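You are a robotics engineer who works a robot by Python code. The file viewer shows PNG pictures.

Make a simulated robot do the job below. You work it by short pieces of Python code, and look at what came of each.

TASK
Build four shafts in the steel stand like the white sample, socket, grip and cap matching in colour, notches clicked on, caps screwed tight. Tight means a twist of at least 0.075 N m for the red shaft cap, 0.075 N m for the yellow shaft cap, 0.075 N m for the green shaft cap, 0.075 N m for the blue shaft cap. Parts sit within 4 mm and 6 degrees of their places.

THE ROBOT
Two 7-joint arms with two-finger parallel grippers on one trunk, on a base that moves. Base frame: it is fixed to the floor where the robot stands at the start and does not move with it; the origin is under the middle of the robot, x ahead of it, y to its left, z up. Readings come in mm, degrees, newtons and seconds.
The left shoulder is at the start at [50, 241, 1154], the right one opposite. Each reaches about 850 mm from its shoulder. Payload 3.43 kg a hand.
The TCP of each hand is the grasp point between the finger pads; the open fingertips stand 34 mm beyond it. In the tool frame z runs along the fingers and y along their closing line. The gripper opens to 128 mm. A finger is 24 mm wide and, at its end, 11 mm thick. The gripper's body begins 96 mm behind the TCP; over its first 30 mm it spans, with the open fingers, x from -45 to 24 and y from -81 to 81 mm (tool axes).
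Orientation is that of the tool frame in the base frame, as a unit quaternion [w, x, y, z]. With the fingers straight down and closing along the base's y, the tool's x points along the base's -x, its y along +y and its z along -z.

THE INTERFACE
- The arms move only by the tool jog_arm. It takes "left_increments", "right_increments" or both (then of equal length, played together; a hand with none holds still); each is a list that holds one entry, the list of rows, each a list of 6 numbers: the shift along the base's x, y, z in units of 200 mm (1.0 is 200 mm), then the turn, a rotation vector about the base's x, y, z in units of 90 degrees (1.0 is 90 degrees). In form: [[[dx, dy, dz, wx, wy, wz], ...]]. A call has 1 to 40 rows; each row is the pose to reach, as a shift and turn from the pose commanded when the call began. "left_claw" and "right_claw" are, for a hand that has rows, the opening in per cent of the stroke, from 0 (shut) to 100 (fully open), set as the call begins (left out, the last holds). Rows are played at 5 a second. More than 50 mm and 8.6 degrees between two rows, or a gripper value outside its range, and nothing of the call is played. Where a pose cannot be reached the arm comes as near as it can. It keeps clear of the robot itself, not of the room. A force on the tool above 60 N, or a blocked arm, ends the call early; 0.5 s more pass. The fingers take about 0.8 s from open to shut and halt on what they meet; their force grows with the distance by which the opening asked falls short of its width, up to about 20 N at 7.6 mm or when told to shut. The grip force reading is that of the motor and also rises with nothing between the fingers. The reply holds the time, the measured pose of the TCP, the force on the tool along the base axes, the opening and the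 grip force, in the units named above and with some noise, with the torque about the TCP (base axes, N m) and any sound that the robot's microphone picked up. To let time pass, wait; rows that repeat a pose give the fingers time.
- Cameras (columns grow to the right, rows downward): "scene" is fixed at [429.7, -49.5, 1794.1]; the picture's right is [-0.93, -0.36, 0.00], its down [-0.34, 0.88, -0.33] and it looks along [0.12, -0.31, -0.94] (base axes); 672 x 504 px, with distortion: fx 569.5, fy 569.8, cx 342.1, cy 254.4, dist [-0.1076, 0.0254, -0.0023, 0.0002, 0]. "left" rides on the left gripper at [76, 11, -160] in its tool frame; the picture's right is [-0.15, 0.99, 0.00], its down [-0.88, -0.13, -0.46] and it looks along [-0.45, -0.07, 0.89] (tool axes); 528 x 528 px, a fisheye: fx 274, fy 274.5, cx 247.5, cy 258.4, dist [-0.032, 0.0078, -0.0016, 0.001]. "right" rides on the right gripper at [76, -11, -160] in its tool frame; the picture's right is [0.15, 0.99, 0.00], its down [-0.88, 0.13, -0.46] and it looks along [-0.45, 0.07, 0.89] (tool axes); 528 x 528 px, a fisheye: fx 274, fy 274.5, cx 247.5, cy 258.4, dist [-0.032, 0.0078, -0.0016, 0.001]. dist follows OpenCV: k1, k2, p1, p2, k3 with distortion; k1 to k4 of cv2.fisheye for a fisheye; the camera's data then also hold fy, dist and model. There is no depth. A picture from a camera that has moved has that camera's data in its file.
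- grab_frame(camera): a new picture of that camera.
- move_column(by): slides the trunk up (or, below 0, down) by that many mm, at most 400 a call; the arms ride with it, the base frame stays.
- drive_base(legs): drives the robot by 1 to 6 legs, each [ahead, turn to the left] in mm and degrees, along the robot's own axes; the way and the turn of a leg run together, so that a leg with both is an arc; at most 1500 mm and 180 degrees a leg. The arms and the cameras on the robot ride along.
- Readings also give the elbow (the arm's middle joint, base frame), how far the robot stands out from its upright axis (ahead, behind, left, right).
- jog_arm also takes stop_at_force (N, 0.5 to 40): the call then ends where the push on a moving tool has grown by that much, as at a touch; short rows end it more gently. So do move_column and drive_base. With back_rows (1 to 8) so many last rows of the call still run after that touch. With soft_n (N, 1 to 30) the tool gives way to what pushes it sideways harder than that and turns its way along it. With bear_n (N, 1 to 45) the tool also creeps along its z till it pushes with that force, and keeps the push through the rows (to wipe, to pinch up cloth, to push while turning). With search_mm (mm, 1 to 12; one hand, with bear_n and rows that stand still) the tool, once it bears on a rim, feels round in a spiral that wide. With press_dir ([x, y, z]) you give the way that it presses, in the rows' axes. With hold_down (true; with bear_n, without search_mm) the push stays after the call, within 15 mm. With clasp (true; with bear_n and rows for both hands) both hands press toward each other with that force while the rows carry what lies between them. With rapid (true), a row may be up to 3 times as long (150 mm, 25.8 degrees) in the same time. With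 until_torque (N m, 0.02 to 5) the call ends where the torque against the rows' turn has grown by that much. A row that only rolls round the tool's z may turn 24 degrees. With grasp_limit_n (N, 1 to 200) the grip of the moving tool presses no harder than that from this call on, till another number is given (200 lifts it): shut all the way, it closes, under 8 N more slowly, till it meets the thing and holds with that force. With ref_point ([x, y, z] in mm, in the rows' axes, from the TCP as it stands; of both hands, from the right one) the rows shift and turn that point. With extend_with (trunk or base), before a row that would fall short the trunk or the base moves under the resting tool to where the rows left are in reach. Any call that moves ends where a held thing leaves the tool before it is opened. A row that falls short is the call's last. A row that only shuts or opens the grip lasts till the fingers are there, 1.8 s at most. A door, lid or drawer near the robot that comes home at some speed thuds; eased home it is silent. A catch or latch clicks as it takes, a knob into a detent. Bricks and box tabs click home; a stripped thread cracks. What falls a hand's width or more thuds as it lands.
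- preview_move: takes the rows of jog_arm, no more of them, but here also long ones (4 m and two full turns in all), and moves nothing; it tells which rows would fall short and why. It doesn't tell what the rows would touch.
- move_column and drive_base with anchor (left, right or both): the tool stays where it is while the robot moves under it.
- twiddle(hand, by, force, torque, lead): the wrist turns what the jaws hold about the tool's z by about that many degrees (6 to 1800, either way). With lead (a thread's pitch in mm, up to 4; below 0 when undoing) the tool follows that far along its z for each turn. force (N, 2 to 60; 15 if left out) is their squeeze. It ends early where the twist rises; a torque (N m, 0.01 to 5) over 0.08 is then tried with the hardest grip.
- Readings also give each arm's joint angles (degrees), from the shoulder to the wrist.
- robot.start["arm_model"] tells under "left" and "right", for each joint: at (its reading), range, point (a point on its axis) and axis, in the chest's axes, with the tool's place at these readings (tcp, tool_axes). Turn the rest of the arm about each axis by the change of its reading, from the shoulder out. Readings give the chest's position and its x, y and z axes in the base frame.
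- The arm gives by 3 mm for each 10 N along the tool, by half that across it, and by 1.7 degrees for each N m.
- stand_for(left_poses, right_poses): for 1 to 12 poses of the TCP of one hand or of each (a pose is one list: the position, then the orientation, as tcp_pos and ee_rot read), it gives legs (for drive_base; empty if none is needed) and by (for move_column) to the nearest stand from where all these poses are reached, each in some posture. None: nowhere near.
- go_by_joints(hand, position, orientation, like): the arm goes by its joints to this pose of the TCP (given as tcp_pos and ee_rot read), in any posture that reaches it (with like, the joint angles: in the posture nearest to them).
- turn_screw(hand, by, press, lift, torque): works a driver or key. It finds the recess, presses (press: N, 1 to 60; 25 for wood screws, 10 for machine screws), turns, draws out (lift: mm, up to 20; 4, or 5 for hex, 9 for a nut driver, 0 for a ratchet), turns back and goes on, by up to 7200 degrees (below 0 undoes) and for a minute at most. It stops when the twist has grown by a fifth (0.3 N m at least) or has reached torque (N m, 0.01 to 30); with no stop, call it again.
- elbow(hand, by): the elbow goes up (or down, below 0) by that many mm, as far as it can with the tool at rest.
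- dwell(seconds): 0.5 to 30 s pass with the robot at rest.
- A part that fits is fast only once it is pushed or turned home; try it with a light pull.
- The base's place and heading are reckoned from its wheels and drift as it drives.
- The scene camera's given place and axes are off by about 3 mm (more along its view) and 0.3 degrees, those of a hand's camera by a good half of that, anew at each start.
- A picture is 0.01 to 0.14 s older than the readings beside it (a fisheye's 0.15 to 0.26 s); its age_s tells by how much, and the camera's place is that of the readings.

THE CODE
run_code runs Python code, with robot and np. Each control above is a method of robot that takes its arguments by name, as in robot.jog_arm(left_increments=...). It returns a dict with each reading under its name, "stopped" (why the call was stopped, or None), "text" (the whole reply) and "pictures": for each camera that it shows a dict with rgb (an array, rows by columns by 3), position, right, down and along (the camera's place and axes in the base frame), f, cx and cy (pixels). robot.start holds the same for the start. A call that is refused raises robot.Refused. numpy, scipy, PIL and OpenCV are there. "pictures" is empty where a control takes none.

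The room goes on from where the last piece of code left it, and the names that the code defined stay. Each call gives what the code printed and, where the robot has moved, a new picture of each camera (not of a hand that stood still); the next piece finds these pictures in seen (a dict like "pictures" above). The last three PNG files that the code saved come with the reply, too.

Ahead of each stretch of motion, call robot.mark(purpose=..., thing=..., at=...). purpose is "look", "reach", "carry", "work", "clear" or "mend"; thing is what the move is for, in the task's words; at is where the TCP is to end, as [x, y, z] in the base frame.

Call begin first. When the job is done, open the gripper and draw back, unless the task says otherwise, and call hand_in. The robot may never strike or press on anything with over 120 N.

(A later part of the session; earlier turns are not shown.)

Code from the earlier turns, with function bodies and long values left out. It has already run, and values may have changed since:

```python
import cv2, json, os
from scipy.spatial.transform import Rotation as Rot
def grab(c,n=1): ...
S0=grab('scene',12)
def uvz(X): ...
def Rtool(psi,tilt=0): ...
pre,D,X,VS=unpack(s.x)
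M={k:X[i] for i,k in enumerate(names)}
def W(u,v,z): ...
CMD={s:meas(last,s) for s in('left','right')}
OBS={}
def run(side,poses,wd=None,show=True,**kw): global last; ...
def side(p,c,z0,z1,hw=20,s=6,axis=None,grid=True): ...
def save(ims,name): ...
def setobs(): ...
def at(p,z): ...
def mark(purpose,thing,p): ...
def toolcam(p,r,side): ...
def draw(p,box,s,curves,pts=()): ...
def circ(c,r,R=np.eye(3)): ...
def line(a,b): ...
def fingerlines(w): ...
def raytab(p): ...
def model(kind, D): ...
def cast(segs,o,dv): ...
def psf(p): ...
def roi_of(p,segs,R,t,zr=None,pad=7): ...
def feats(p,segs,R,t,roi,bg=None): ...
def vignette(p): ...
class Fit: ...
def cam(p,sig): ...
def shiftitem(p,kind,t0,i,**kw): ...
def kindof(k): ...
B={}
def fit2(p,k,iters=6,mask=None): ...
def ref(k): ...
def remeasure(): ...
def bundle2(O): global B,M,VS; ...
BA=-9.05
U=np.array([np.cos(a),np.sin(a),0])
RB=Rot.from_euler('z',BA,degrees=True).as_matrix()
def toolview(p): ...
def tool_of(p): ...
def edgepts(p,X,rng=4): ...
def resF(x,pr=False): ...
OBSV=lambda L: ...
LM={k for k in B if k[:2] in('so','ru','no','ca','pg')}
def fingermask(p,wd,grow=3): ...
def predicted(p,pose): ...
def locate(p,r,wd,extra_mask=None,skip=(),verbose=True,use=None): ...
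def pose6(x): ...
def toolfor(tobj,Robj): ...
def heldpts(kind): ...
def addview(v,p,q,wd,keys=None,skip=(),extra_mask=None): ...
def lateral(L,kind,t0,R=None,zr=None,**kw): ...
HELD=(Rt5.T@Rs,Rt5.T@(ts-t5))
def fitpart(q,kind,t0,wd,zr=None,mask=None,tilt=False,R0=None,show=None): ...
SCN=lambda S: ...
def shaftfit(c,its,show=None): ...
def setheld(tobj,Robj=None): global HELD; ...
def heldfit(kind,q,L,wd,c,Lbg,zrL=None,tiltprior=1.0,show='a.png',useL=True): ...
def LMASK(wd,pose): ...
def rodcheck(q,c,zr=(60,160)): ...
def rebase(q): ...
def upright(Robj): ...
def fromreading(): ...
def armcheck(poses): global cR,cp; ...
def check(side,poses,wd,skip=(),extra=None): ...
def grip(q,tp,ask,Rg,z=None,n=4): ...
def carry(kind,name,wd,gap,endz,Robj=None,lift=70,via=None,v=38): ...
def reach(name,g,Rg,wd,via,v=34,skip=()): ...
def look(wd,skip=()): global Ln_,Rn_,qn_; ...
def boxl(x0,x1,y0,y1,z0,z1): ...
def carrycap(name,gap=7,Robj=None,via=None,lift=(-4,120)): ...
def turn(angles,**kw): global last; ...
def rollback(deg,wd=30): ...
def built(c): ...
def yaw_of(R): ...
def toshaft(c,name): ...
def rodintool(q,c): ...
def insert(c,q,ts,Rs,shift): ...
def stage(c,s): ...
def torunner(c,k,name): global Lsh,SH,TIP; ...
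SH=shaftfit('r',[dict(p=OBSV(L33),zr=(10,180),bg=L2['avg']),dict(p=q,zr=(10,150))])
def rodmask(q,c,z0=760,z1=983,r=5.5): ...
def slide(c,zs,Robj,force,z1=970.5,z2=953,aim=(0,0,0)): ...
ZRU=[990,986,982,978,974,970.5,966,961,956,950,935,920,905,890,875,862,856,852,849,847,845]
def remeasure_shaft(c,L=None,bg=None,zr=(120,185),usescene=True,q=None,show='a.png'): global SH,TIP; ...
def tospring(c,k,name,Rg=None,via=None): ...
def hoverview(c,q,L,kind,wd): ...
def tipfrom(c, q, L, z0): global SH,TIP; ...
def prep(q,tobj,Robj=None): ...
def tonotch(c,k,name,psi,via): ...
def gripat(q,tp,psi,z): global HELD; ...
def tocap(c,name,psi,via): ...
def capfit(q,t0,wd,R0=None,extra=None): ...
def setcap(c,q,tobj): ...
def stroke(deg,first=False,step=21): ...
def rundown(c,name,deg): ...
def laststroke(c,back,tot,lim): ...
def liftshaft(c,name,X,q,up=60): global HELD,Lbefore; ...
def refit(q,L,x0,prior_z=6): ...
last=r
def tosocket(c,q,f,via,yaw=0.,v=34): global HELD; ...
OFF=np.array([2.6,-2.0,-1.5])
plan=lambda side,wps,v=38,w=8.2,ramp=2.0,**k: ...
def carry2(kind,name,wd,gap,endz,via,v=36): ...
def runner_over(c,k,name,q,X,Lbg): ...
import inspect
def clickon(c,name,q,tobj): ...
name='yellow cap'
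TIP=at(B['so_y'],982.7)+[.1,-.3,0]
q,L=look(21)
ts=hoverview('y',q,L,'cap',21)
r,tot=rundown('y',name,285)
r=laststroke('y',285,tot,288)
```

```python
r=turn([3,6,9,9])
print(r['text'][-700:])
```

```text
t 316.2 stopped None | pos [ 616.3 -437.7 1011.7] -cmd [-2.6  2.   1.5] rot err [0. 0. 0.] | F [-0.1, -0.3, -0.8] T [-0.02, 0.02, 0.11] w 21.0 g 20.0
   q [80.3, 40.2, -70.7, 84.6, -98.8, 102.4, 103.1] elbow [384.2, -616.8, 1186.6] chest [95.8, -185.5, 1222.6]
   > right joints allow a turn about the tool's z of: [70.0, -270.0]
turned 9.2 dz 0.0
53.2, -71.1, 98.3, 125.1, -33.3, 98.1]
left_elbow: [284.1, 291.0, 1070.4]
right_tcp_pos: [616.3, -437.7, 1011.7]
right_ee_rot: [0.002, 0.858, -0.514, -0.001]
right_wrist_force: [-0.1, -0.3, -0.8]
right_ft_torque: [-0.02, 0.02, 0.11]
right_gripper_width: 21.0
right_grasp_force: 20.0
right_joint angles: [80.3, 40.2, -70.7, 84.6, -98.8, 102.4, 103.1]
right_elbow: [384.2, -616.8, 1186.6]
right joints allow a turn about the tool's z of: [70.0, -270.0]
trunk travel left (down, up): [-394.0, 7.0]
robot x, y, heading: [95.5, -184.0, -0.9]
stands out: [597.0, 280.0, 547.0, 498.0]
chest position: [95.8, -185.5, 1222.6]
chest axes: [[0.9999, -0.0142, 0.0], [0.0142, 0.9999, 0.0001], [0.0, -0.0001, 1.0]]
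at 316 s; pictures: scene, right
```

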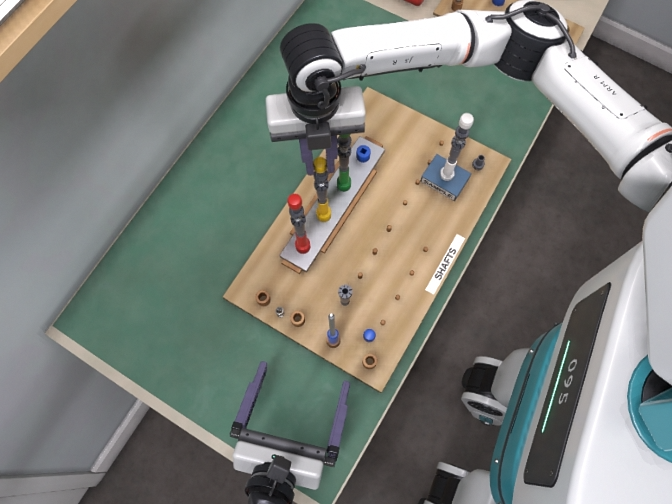

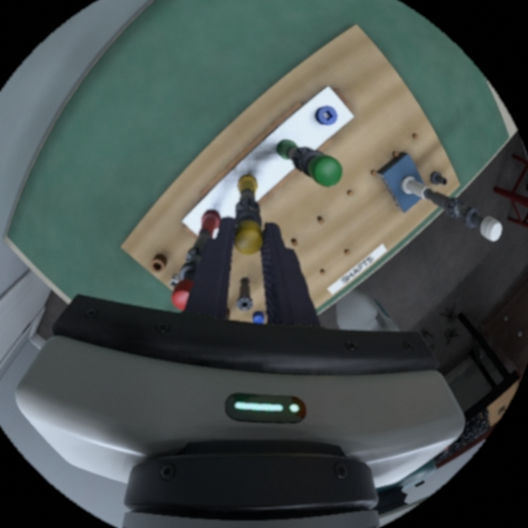

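```python
r_=robot.grab_frame(camera='scene'); print(list(r_.keys())); print(r_['text'][:600])
if 'right_ft_torque' in r_:
    T=np.array([robot.grab_frame(camera='scene')['right_ft_torque'] for i in range(20)]); print(T.mean(0),T.std(0))
```

```text
['stopped', 'text', 'taken', 'pictures']
taken
at 316 s; pictures: none, as the robot has not moved
```

```python
r=robot.dwell(seconds=0.6); last=r
print(r['right_ft_torque'],r['right_wrist_force']); print([l for l in r['text'].split('\n') if 'mean' in l or 'torque' in l])
```

```text
[0.01, 0.04, 0.14] [-0.6, -0.5, -0.9]
['left_mean force: [-0.24, -0.47, 0.31]', 'left_ft_torque: [-0.06, 0.02, 0.03]', 'right_mean force: [0.15, -0.07, -0.25]', 'right_ft_torque: [0.01, 0.04, 0.14]']
at 317 s; pictures: scene
```

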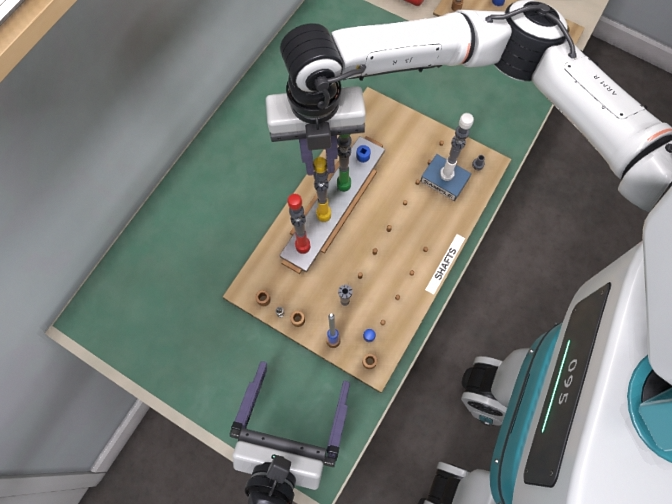

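```python
built('y'); name='blue shaft'
r=toshaft('b',name)
q,L=look(36); X=rodintool(q,'b')
save([side(OBSV(L),B['so_y'],790,1000,22,4),side(OBSV(L),M['sample'],790,1000,22,4),draw(q,(205,150,295,330),5,[circ(X,4.6),circ(at(X,970),2.7),circ(at(B['gr_b'],837),9)])],'a.png')
```

```text
35 rows [(('sh_y', 'finger'), (4.8, 4)), (('sh_b', 'finger'), (13.3, 104)), (('sh_r', 'finger'), (24.5, 27)), (('sh_g', 'finger'), (33.5, 11))]
every row is in reach
arm (114, 'sample', 34) joint margin 9 end q [  75.   19.  -85.   99. -104.   92.  -92.] elbow [ 431. -511. 1145.]
t 324.5 stopped None | pos [ 509.6 -221.9  911.9] -cmd [-3.22  0.93 -0.1 ] rot err [ 0.    0.   -0.01] | F [-0.4, -0.5, 0.2] T [0.02, -0.03, 0.02] w 35.6 g 0.2
   q [77.3, 18.9, -89.0, 98.4, -102.4, 88.7, -92.1] elbow [432.6, -510.5, 1160.3] chest [94.7, -184.0, 1225.5]
   > right joints allow a turn about the tool's z of: [270.0, -80.0]
located 7 rms 0.22 true [ 512.91 -224.16  913.03] true-read [ 3.31 -2.26  1.13] true-cmd [ 0.1  -1.34  1.03] rot-cmd [-0.07  0.05 -0.02]
[ 0.52 -0.14  0.08 -0.14] [3.1 3.7] rod in tool [-0.    1.07 11.98]
at 325 s; pictures: scene, right, a.png
```

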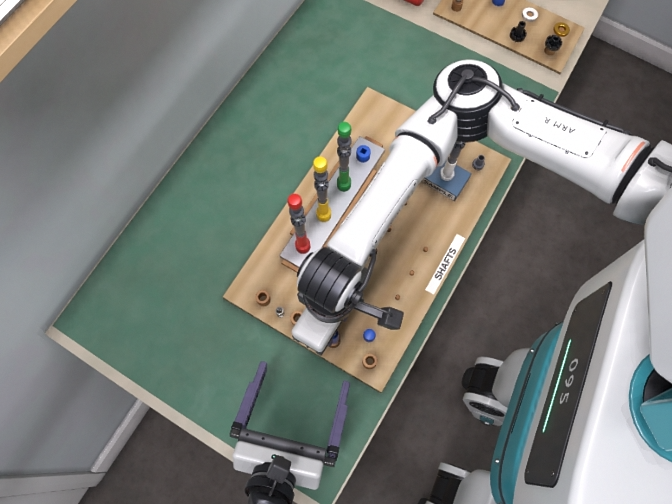

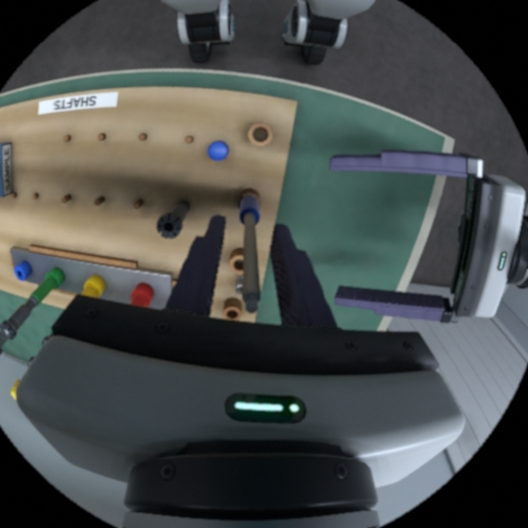

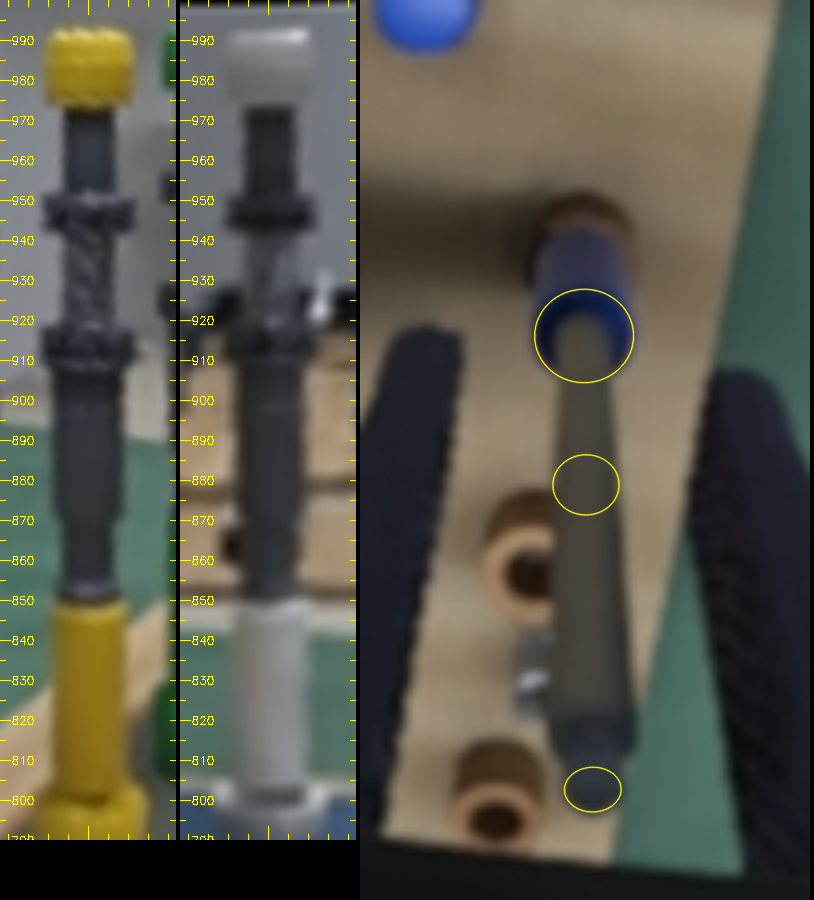

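```python
def liftshaft(c,name,X,q,up=60):
    global HELD,Lbefore
    Lbefore=Ln_
    g=grip(q,X,0,Rtool(BA),n=5); setheld(at(X,B['gr_'+c][2]))
    assert last['right_grasp_force']>17 and last['right_gripper_width']>7
    OBS['ho_'+c]=[OBS.pop('sh_'+c)[2]]
    mark('carry',name,at(B['so_'+c],924))
    r=run('right',plan('right',[(g+[0,0,up],Rtool(BA))],v=24,ramp=4))
    q,L=look(9); t,R=tool_of(q); x0=np.r_[t+R@HELD[1],0,0,0]
    its=[dict(p=OBSV(L),kind='shq',pose=pose6,zr=(-30,60)),dict(p=q,kind='shq',pose=pose6,zr=(10,70),mask=fingermask(q,8.8,1)),dict(p=q,kind='shq',pose=pose6,zr=(150,185),mask=fingermask(q,11,0),band=2)]
    f=Fit(its,x0,[.25,.25,.3,.2,.2,2.5],prior=[2,2,2,.4,.4,30]); print(f.solve(10),f.sd,np.array(f.rms),'expected',x0[:3])
    Rs,ts=pose6(f.x); d=uvz(VS['L2']['position']-ts); print('view azimuth',np.degrees(np.arctan2(-d[0],d[1])),'tool yaw',yaw_of(R)-BA)
    save([side(OBSV(L),ts,ts[2]-33,ts[2]+27,15,16)]+f.pics(5)[:1],'a.png')
    return q,L,f
q,L,f=liftshaft('b',name,X,q,up=80)
```

```text
t 325.6 stopped None | pos [ 510.3 -219.8  912.5] -cmd [-2.77  3.32  2.1 ] rot err [-0.01 -0.11 -0.01] | F [-0.2, -0.2, 0.2] T [-0.08, -0.01, -0.03] w 8.6 g 20.0
   q [77.4, 18.5, -89.0, 98.1, -102.3, 88.7, -92.1] elbow [431.5, -509.7, 1156.7] chest [94.7, -184.0, 1225.5]
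   > right joints allow a turn about the tool's z of: [270.0, -80.0]
t 327.4 stopped None | pos [ 512.2 -220.4  993.5] -cmd [-0.87  2.72  3.1 ] rot err [ 0.    0.   -0.01] | F [-0.2, -0.1, -0.2] T [-0.03, -0.04, -0.01] w 8.6 g 19.8
   q [84.6, 18.6, -83.1, 99.7, -94.2, 95.9, -91.1] elbow [441.0, -511.2, 1199.1] chest [94.8, -183.9, 1225.5]
   > right joints allow a turn about the tool's z of: [260.0, -80.0]
located 7 rms 0.14 true [ 513.34 -223.16  991.28] true-read [ 1.14 -2.76 -2.22] true-cmd [ 0.26 -0.04  0.88] rot-cmd [ 0.03  0.15 -0.06]
[ 512.9  -223.01  869.87    0.08    0.3   -13.79] [0.03 0.06 0.08 0.03 0.03 2.3 ] [4.5 2.7 2.3] expected [ 513.03 -223.09  871.93]
view azimuth 13.832758522199542 tool yaw -0.059060974617327844
at 327 s; pictures: scene, right, a.png
```

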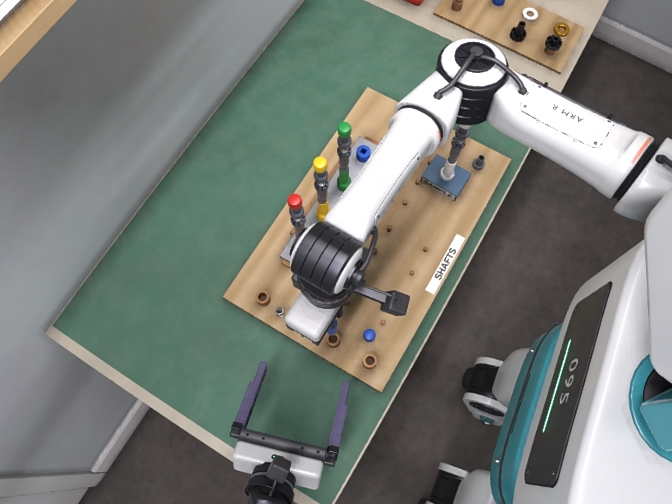

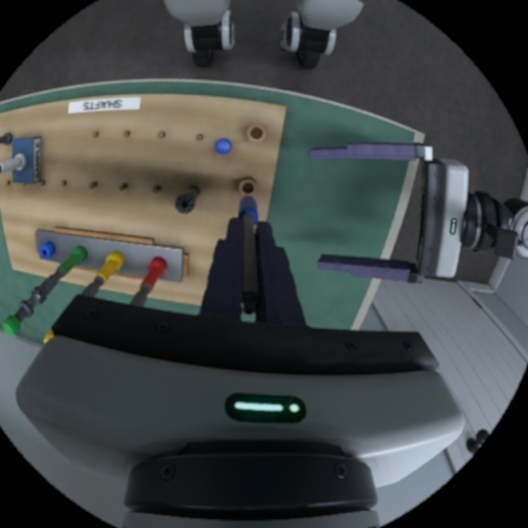

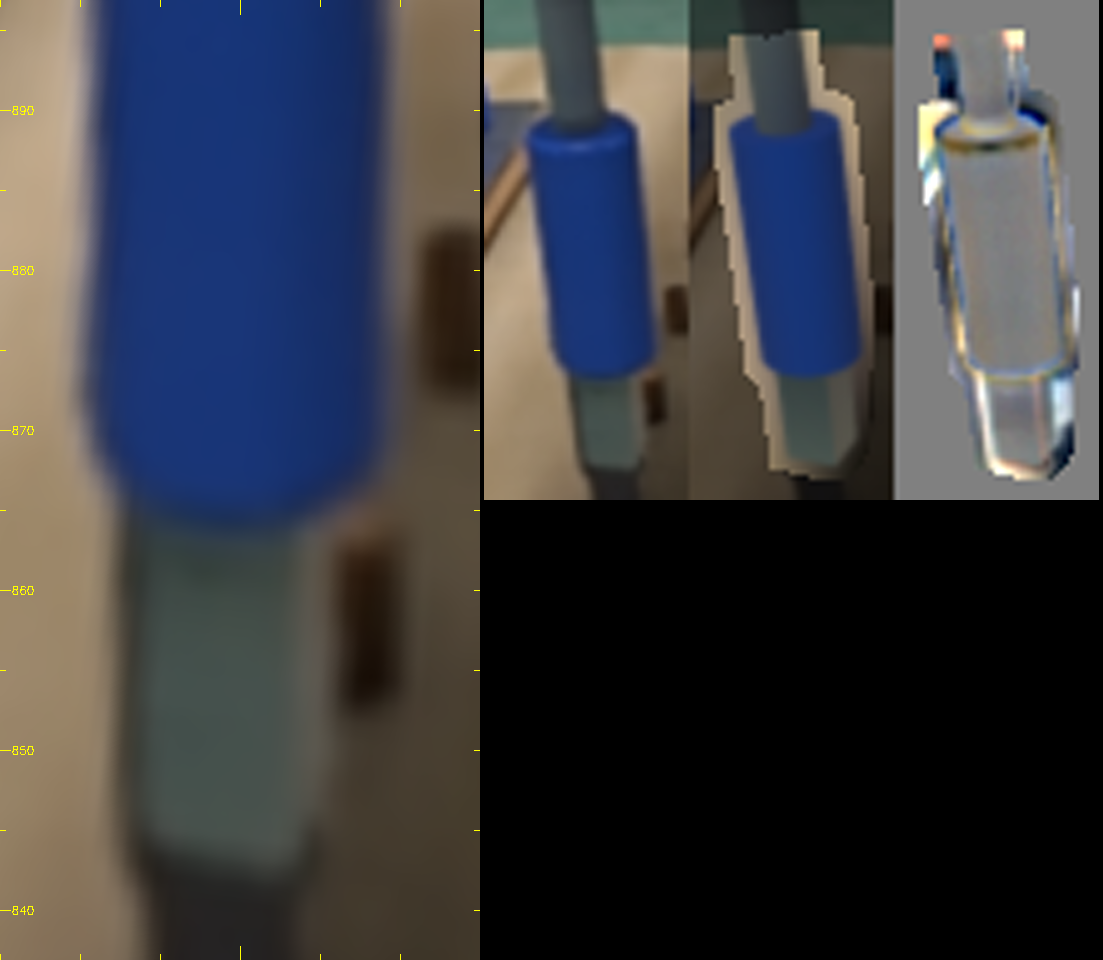

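```python
q,L,ts,Rs,fa,e=tosocket('b',q,f,via=[(W(598,-205,864),50),(W(615,-470,852),50)],yaw=0,v=36)
```

```text
16 rows [(('so_b', 'held'), (7.1, 47)), (('ru3', 'held'), (26.2, 9)), (('sh_g', 'finger'), (35.8, 37)), (('sh_g', 'held'), (48.8, 30))]
every row is in reach
arm (143, 'sample', 15) joint margin 18 end q [  80.   60.  -82.   84.  -95.   89. -148.] elbow [ 309. -685. 1197.]
t 330.8 stopped None | pos [ 593.8 -584.8  952. ] -cmd [-2.39  3.1   1.46] rot err [-0.32 -0.16 -0.01] | F [1.3, -0.5, -0.1] T [0.0, 0.0, 0.02] w 8.6 g 20.6
   q [77.9, 59.2, -79.5, 84.1, -96.6, 89.4, -147.4] elbow [310.2, -685.3, 1190.7] chest [94.7, -184.0, 1225.5]
   > right joints allow a turn about the tool's z of: [320.0, -20.0]
located 7 rms 0.13 true [ 596.04 -587.85  950.93] true-read [ 2.24 -3.05 -1.07] true-cmd [-0.15  0.05  0.38] rot-cmd [-0.24 -0.12 -0.06]
foot-socket by hand camera [ 0.15 -0.55  6.38] [-0.12  0.24]
side camera says shift [0.06 4.28] [-0.99 -0.17  0.  ] [5.7]
at 331 s; pictures: scene, right, a.png, b.png
```

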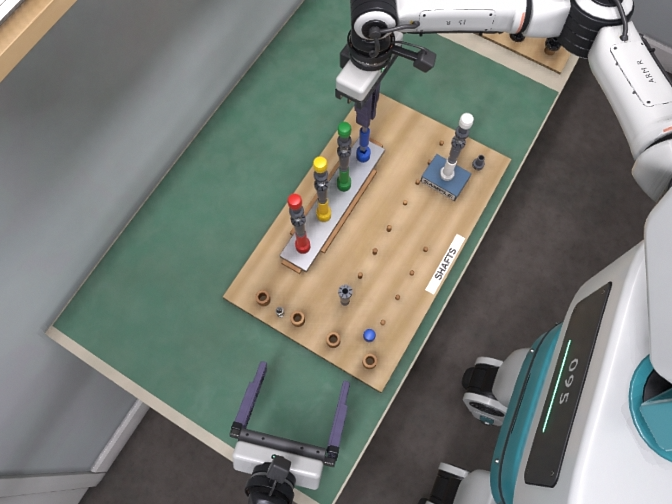

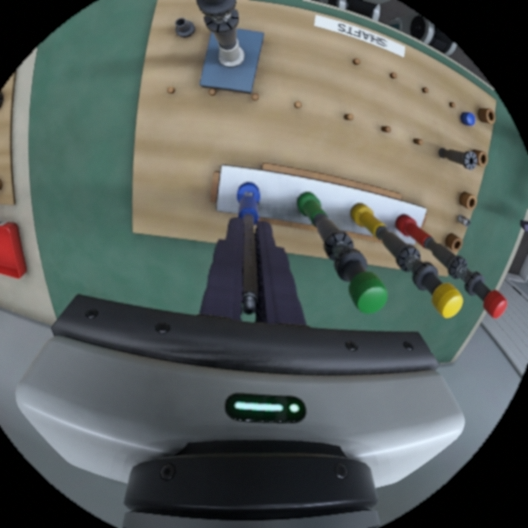

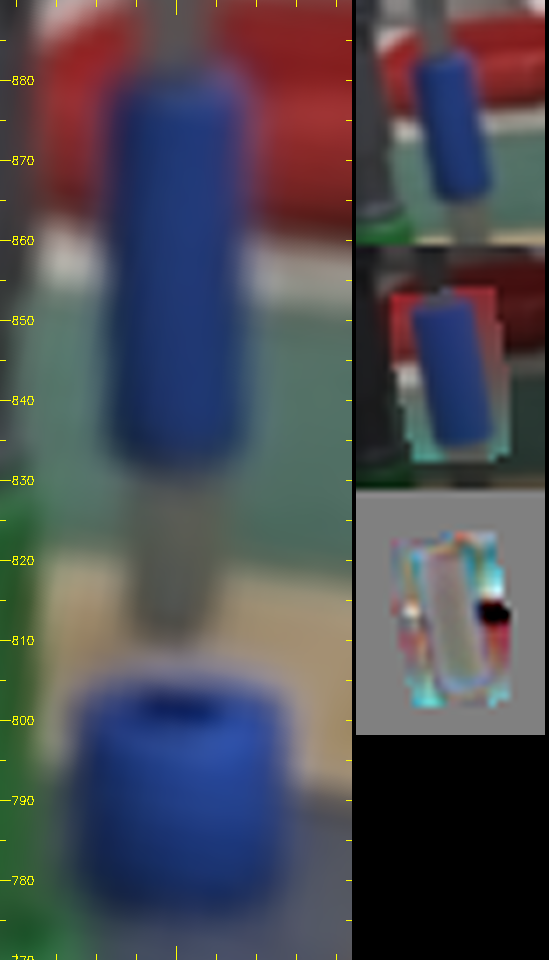

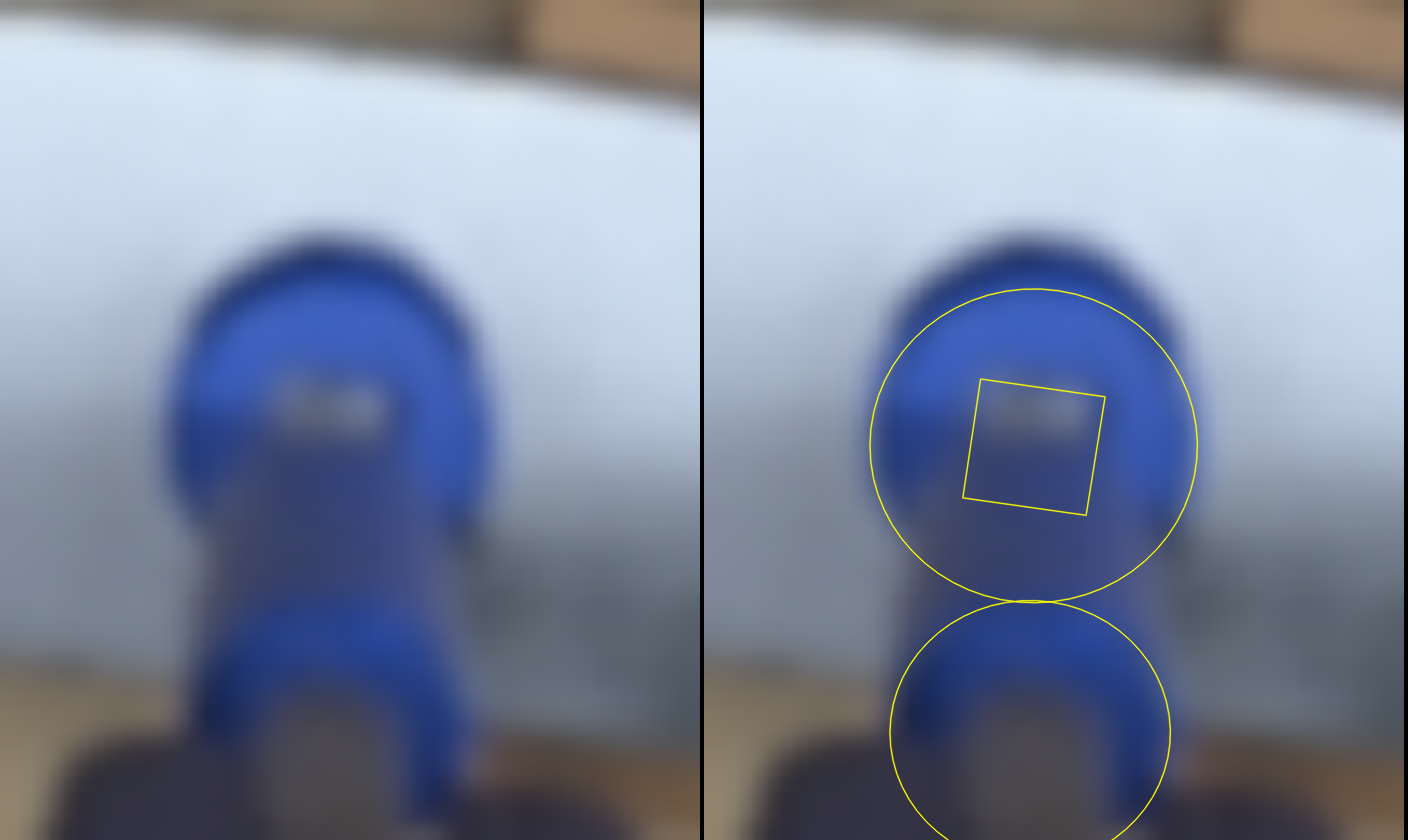

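```python
q,L=insert('b',q,ts,Rs,-0.4*e)
```

```text
t 334.1 stopped stopped in row 14 (right hand): the force on the tool changed by as much as was asked; the commanded pose now lies on the row's line, as far along as the tool got | pos [ 592.6 -586.1  925.4] -cmd [-3.2   1.87  6.86] rot err [ 0.12 -0.43 -0.01] | F [-0.9, -1.4, 0.0] T [-0.1, -0.03, -0.03] w 8.6 g 20.3
   q [75.1, 59.0, -80.1, 83.3, -97.4, 85.8, -147.8] elbow [306.3, -686.4, 1184.4] chest [94.6, -184.0, 1225.5]
   > right joints allow a turn about the tool's z of: [320.0, -20.0]
   > stopped in row 14 (right hand): the force on the tool changed by as much as was asked; the commanded pose now lies on the row's line, as far along as the tool got
located 6 rms 0.11 true [ 595.51 -587.83  923.02] true-read [ 2.91 -1.73 -2.38] true-cmd [ 2.91 -1.73 -2.38] rot-cmd [ 0.03  0.07 -0.03]
origin z 801.6113099354222 (seated: 803.1) [0.48 0.46 0.48]
at 334 s; pictures: scene, right, a.png
```

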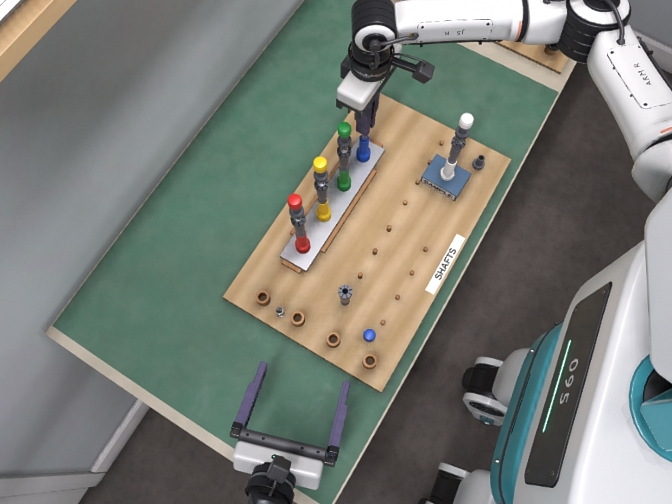

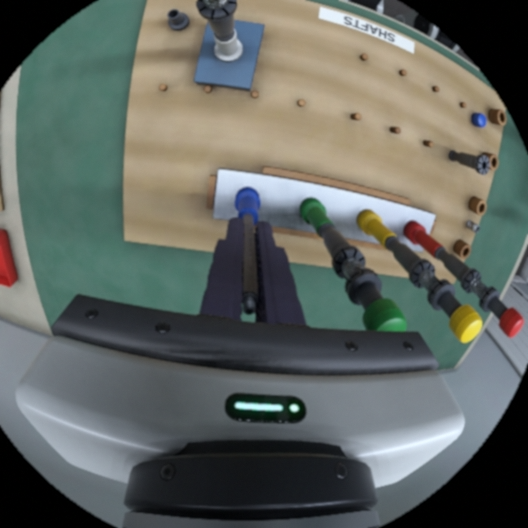

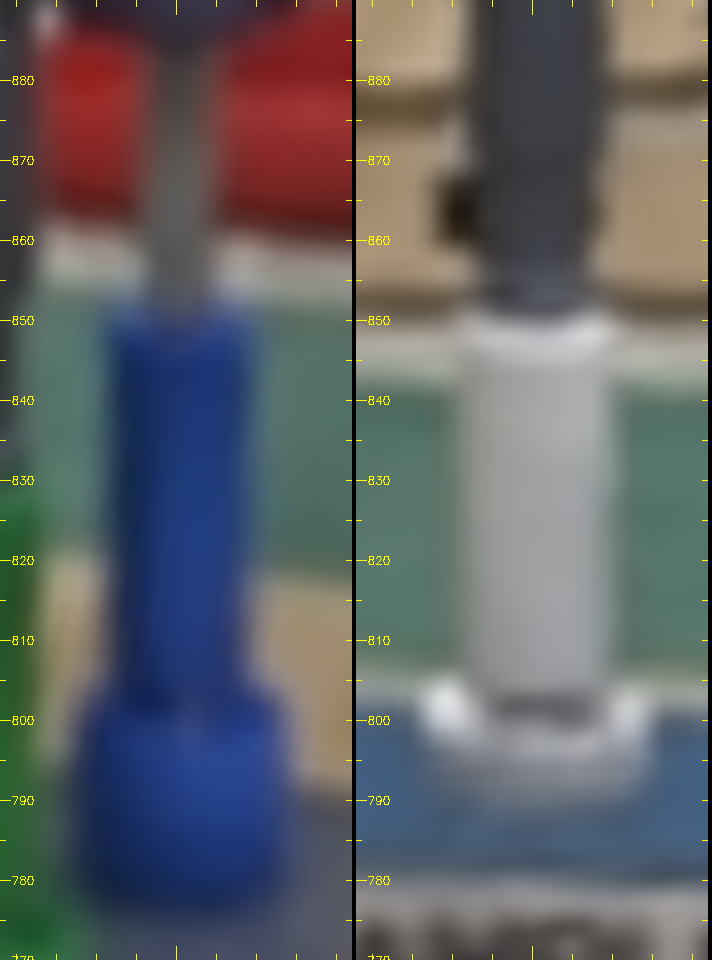

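```python
name='runner for the blue shaft'
stage('b',0); p0,_=fromreading(); g=at(B['ru3'],850.5); Rg=Rtool(BA)
ps=[CMD['right']]+plan('right',[(p0-62*U+[0,0,4],Rg,30),(at(g,905),Rg,30),(g,Rg)],v=34)
print(check('right',ps,37))
```

```text
16 rows [(('ru3', 'finger'), (5.8, 47)), (('sh_b', 'finger'), (13.4, 3)), (('sh_g', 'finger'), (19.9, 3)), (('sh_g', 'body'), (26.5, 0))]
every row is in reach
arm (76, 'sample', 14) joint margin 24 end q [  68.   31.  -88.  100. -110.   85. -101.] elbow [ 396. -571. 1123.]
True
at 334 s; pictures: scene
```

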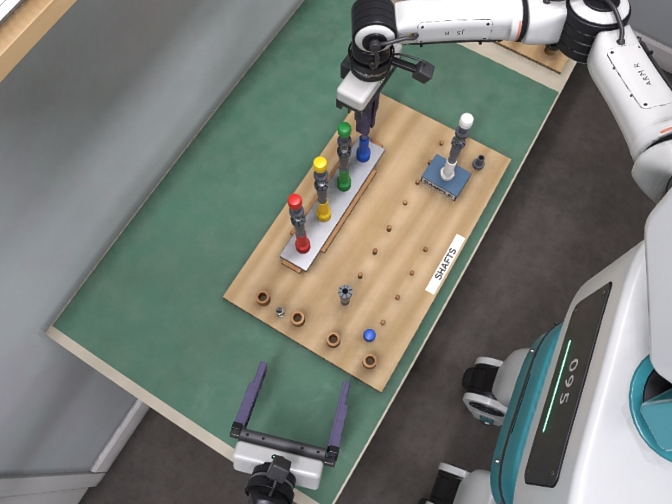

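```python
def torunner(c,k,name):
    global SH,TIP,Lsh
    stage(c,0); p0,_=fromreading(); g=at(B[k],850.5); Rg=Rtool(BA)
    reach(name,g,Rg,37,[(p0-62*U+[0,0,4],Rg,30),(at(g,905),Rg,30)],v=34)
    LM.discard(k); q,L=look(37); Lsh=L
    (Rp,tp),f=fitpart(q,'ru',B[k].copy(),37,tilt=True,show='b.png'); print(f.x,np.array(f.rms))
    t,R=tool_of(q); X=(tp+64*Rp[:,2]+B[k]+[0,0,64])/2; print('crown in tool',R.T@(X-t))
    return q,X
q,X=torunner('b','ru3',name)
S=grab('scene',8)
SH=shaftfit('b',[dict(p=OBSV(Lsh),zr=(10,185),bg=Lbefore['avg']),dict(p=SCN(S),zr=(10,185),bg=S0['avg'])],'a.png'); TIP=SH[1]+179.6*SH[0][:,2]
print(TIP-B['so_b'])
save([side(OBSV(Lsh),B['so_b'],790,1000,22,4)],'c.png')
```

```text
16 rows [(('ru3', 'finger'), (5.8, 47)), (('sh_b', 'finger'), (13.4, 3)), (('sh_g', 'finger'), (19.9, 3)), (('sh_g', 'body'), (26.5, 0))]
every row is in reach
arm (76, 'sample', 14) joint margin 24 end q [  68.   31.  -88.  100. -110.   85. -101.] elbow [ 396. -571. 1123.]
t 338.2 stopped None | pos [ 520.2 -297.   849.8] -cmd [-0.44  3.08 -0.7 ] rot err [-0.09  0.35 -0.01] | F [0.4, -1.0, 0.0] T [0.0, 0.04, 0.03] w 36.8 g 0.1
   q [68.0, 30.0, -87.5, 99.3, -109.8, 84.9, -102.0] elbow [396.8, -567.7, 1119.8] chest [94.8, -183.9, 1225.2]
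   > right joints allow a turn about the tool's z of: [290.0, -70.0]
located 5 rms 0.23 true [ 521.49 -298.71  850.5 ] true-read [ 1.29 -1.71  0.7 ] true-cmd [0.85 1.37 0.  ] rot-cmd [-0.12  0.37  0.01]
[ 0.85  0.06  0.1  -0.63] [3.2]
crown in tool [ 0.44 -1.44 18.95]
shaft b [ 0.15  0.02 -0.24 -0.1 ] [0.11 0.17 0.09 0.06] [18.5  5.4] tip-socket [ -0.16   0.77 181.57]
[ -0.16   0.77 181.57]
at 338 s; pictures: scene, right, b.png, a.png, c.png
```

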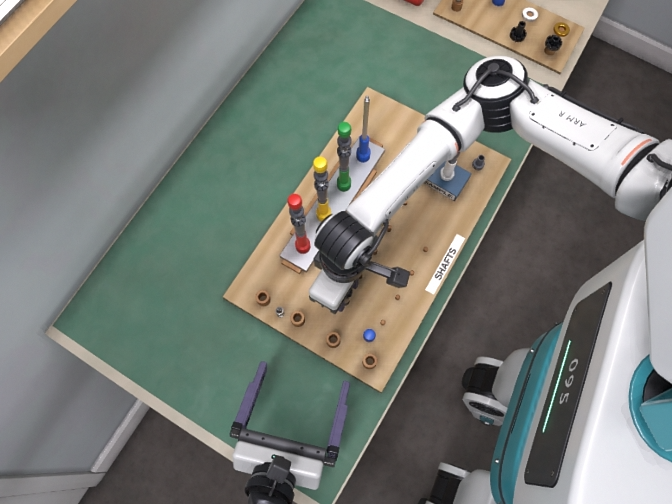

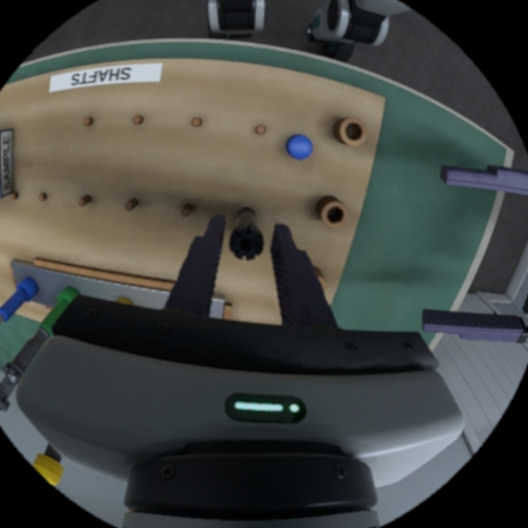

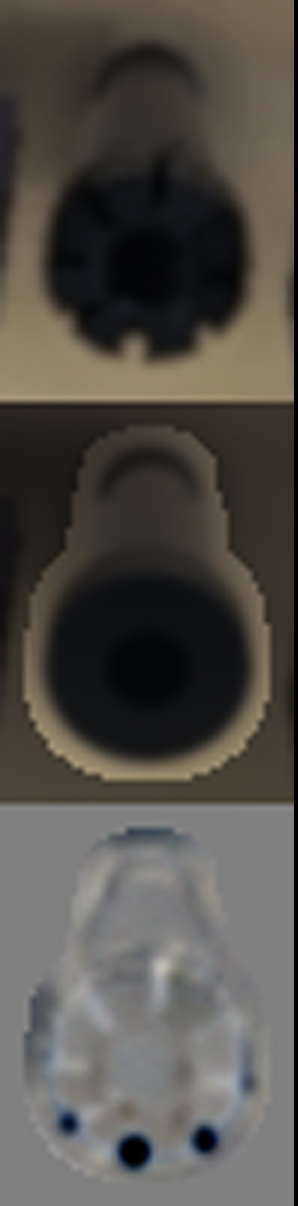

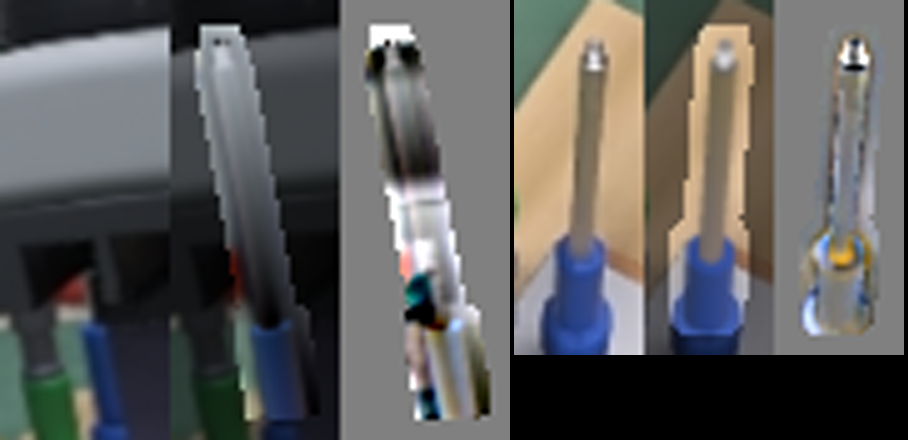

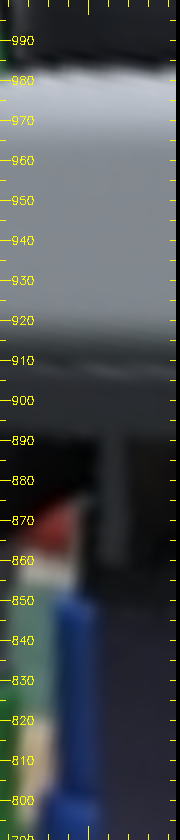

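```python
SH=shaftfit('b',[dict(p=SCN(S),zr=(10,185),bg=S0['avg'])],'c.png'); TIP=SH[1]+179.6*SH[0][:,2]
d_=TIP-B['so_b']; TIP=at(B['so_b']+np.clip(d_,-1,1)*.5,982.7)
g=grip(q,X,0,Rtool(BA),n=5); assert last['right_grasp_force']>17 and 21<last['right_gripper_width']<25.5
setheld(at(X,767.6)); OBS.pop('ru3')
carry2('ru',name,24,12,934,[(g+[0,0,70],Rtool(BA),35),(W(612,-455,1085),Rtool(BA),45)])
q,L=look(24)
save([side(OBSV(L),B['so_b'],920,1040,22,8),cv2.resize(q['rgb'][150:280,210:290],None,fx=8,fy=8,interpolation=cv2.INTER_CUBIC)],'b.png')
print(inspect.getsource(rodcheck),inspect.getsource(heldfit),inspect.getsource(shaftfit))
```

```text
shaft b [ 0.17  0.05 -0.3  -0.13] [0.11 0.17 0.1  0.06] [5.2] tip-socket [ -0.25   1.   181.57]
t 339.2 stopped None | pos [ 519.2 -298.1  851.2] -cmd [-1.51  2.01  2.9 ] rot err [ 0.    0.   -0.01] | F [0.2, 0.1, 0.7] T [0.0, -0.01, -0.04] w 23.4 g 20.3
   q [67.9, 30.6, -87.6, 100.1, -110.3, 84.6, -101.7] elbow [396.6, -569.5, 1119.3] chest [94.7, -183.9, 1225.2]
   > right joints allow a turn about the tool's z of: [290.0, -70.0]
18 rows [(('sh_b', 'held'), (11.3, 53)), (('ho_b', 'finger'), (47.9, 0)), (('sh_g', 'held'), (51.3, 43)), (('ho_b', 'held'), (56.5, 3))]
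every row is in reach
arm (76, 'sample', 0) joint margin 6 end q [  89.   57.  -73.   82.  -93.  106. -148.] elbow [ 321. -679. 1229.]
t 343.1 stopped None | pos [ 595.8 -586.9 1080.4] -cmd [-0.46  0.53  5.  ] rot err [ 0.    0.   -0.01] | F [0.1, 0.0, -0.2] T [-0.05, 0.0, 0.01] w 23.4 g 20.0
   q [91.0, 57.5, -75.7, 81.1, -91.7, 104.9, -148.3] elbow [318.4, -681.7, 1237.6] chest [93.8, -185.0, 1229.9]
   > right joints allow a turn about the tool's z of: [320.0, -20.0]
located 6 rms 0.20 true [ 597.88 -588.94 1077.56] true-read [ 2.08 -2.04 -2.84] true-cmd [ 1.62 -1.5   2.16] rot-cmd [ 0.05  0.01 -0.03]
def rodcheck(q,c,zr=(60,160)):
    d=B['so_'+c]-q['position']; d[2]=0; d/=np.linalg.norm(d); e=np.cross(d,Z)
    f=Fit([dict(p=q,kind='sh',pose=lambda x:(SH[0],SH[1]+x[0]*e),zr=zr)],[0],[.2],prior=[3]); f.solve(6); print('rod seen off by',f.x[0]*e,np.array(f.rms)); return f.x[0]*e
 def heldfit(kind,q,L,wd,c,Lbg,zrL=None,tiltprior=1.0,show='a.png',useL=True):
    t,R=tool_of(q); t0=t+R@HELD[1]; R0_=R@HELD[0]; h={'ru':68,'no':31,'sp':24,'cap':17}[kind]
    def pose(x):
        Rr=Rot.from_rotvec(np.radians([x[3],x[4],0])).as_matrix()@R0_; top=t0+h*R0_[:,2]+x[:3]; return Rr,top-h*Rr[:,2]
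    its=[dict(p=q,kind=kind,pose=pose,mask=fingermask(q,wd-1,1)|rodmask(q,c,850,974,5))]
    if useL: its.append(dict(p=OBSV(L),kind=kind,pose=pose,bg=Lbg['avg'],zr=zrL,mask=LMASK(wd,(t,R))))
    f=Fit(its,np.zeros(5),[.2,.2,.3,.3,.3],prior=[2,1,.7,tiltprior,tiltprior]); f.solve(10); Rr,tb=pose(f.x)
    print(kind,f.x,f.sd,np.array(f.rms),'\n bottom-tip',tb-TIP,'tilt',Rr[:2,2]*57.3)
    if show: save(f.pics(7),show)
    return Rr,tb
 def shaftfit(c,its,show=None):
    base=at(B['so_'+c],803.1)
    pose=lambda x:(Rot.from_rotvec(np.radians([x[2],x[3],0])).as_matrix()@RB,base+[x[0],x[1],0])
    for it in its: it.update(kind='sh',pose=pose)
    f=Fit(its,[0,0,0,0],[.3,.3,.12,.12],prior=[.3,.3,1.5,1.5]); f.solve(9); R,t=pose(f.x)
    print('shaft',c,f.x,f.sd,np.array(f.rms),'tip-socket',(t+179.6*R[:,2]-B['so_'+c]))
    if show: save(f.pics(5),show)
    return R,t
at 343 s; pictures: scene, right, c.png, b.png
```

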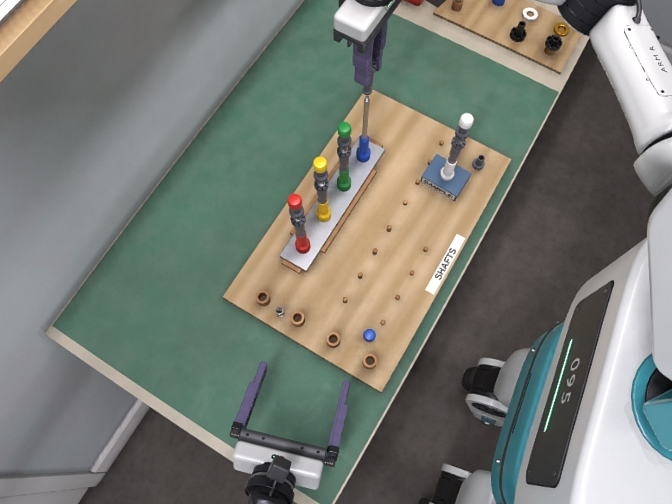

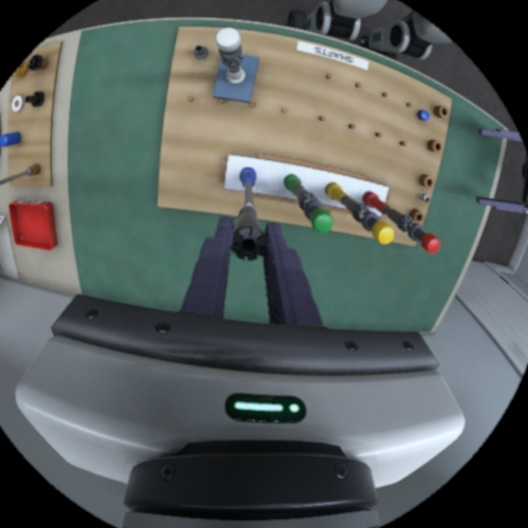

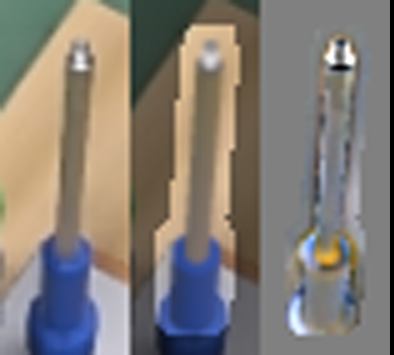

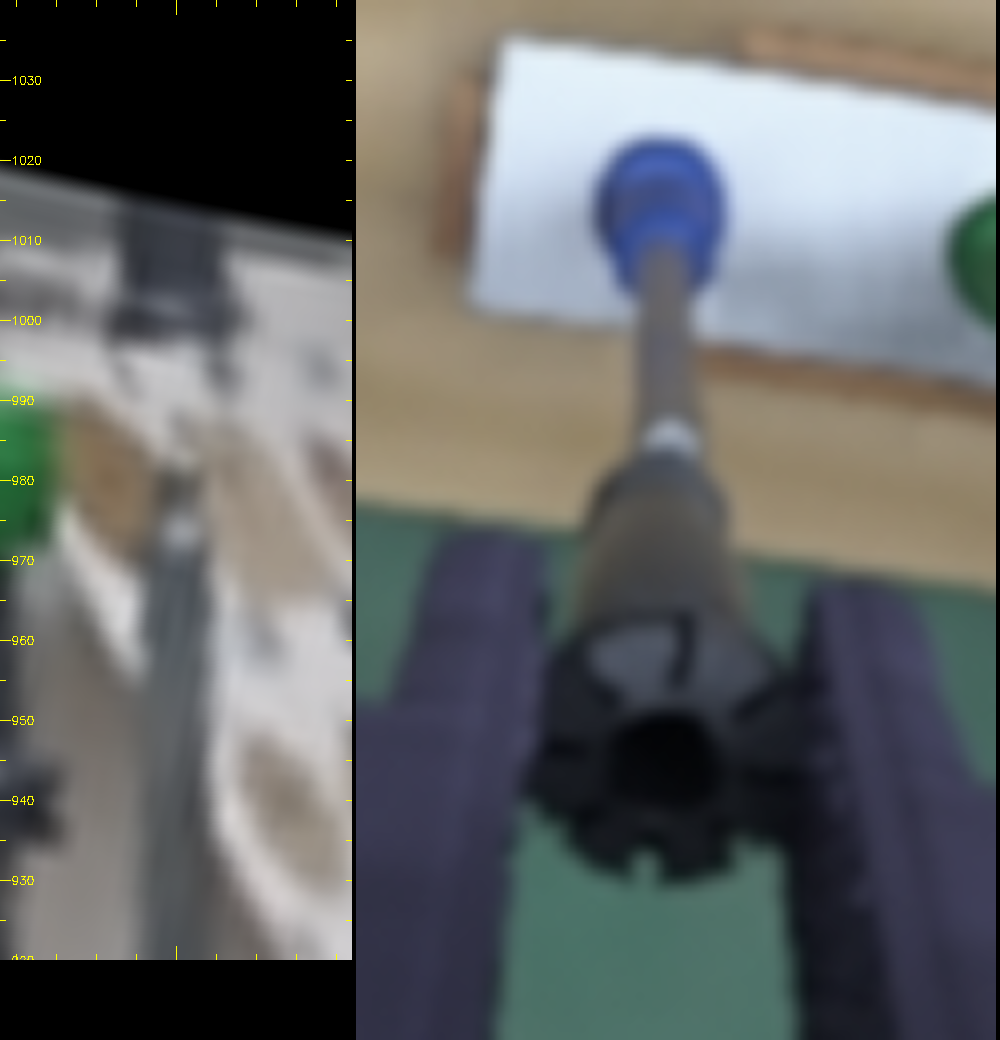

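```python
SH=(RB,at(B['so_b'],803.1))
dr=rodcheck(q,'b')
Rr,tb=heldfit('ru',q,L,23.6,'b',Lbefore,zrL=(0,12),tiltprior=.6)
print(TIP-B['so_b'])
save([draw(q,(225,185,275,265),11,[circ(tb,7.5),circ(tb+68*Rr[:,2],12),circ(tb+68*Rr[:,2],5),circ(TIP,2.7),circ(TIP-[0,0,10.5],4.6),circ(at(B['so_b'],849),9.1)])],'b.png')
```

```text
rod seen off by [-0.    0.23 -0.  ] [4.4]
ru [-1.37  0.29 -0.34 -0.59 -0.37] [0.22 0.09 0.41 0.18 0.24] [ 5.  11.9] 
 bottom-tip [ 0.68 -1.84 13.83] tilt [-0.36  0.54]
[ -0.12   0.5  181.57]
at 343 s; pictures: a.png, b.png
```

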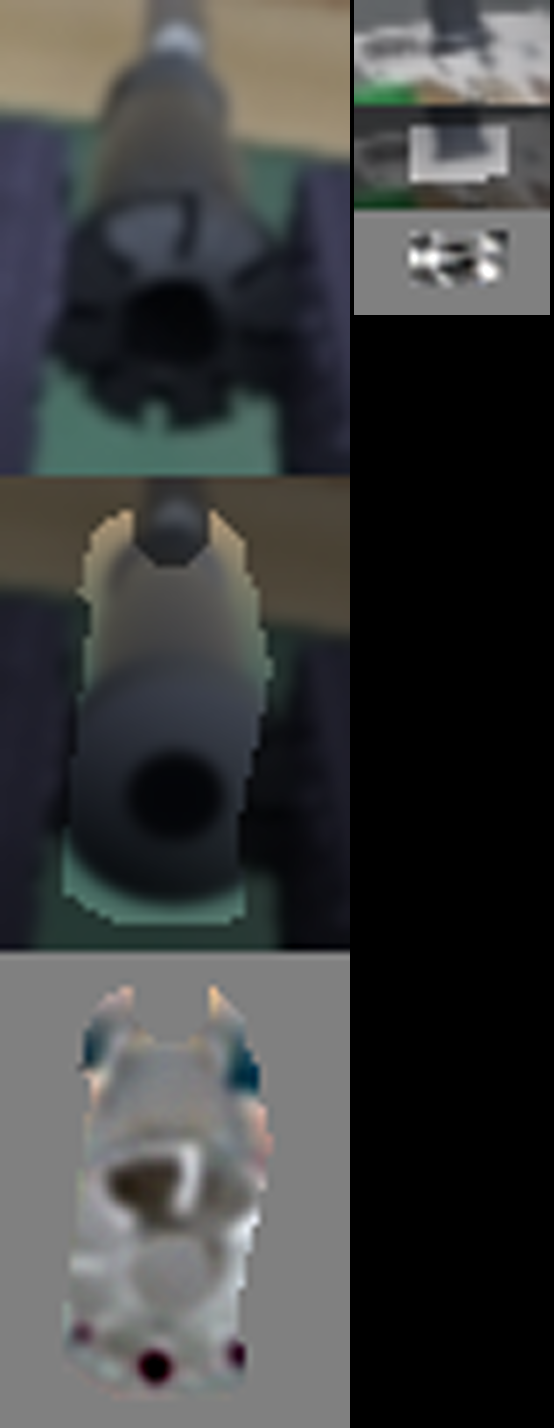

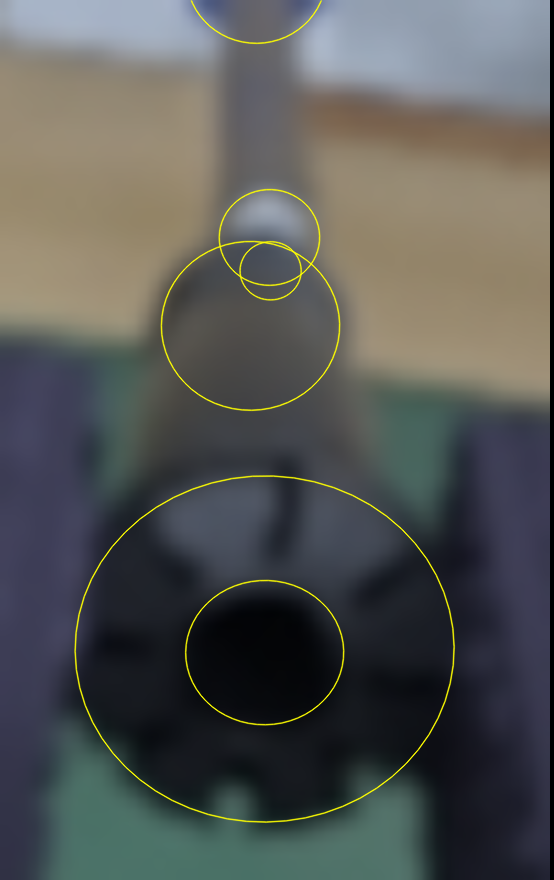

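```python
TIP=TIP+[-.2,-.1,0]
prep(q,tb,Rot.from_rotvec(Rot.from_matrix(Rr@RB.T).as_rotvec()*[.6,.6,0]).as_matrix()@RB)
r=slide('b',ZRU,RB,4)
print('bottom z',last['right_tcp_pos'][2]+OFF[2]-HELD[1][2])
La=grab('left',16)
save([side(OBSV(La),B['so_b'],790,1010,22,4),side(OBSV(La),M['sample'],790,1010,22,4)],'a.png')
```

```text
t 345.0 stopped stopped in row 7 (right hand): the force on the tool changed by as much as was asked; the commanded pose now lies on the row's line, as far along as the tool got | pos [ 592.9 -582.6 1056.8] -cmd [ -4.73   5.46 130.77] rot err [ 0.2  -0.16  0.02] | F [0.0, 0.1, 0.7] T [-0.01, -0.01, 0.02] w 23.4 g 20.3
   q [88.4, 58.4, -76.0, 82.6, -91.9, 102.3, -147.8] elbow [316.9, -685.1, 1227.6] chest [93.6, -184.8, 1229.8]
   > right joints allow a turn about the tool's z of: [320.0, -20.0]
   > stopped in row 7 (right hand): the force on the tool changed by as much as was asked; the commanded pose now lies on the row's line, as far along as the tool got
bottom z 974.2661205611678
at 345 s; pictures: scene, right, a.png
```

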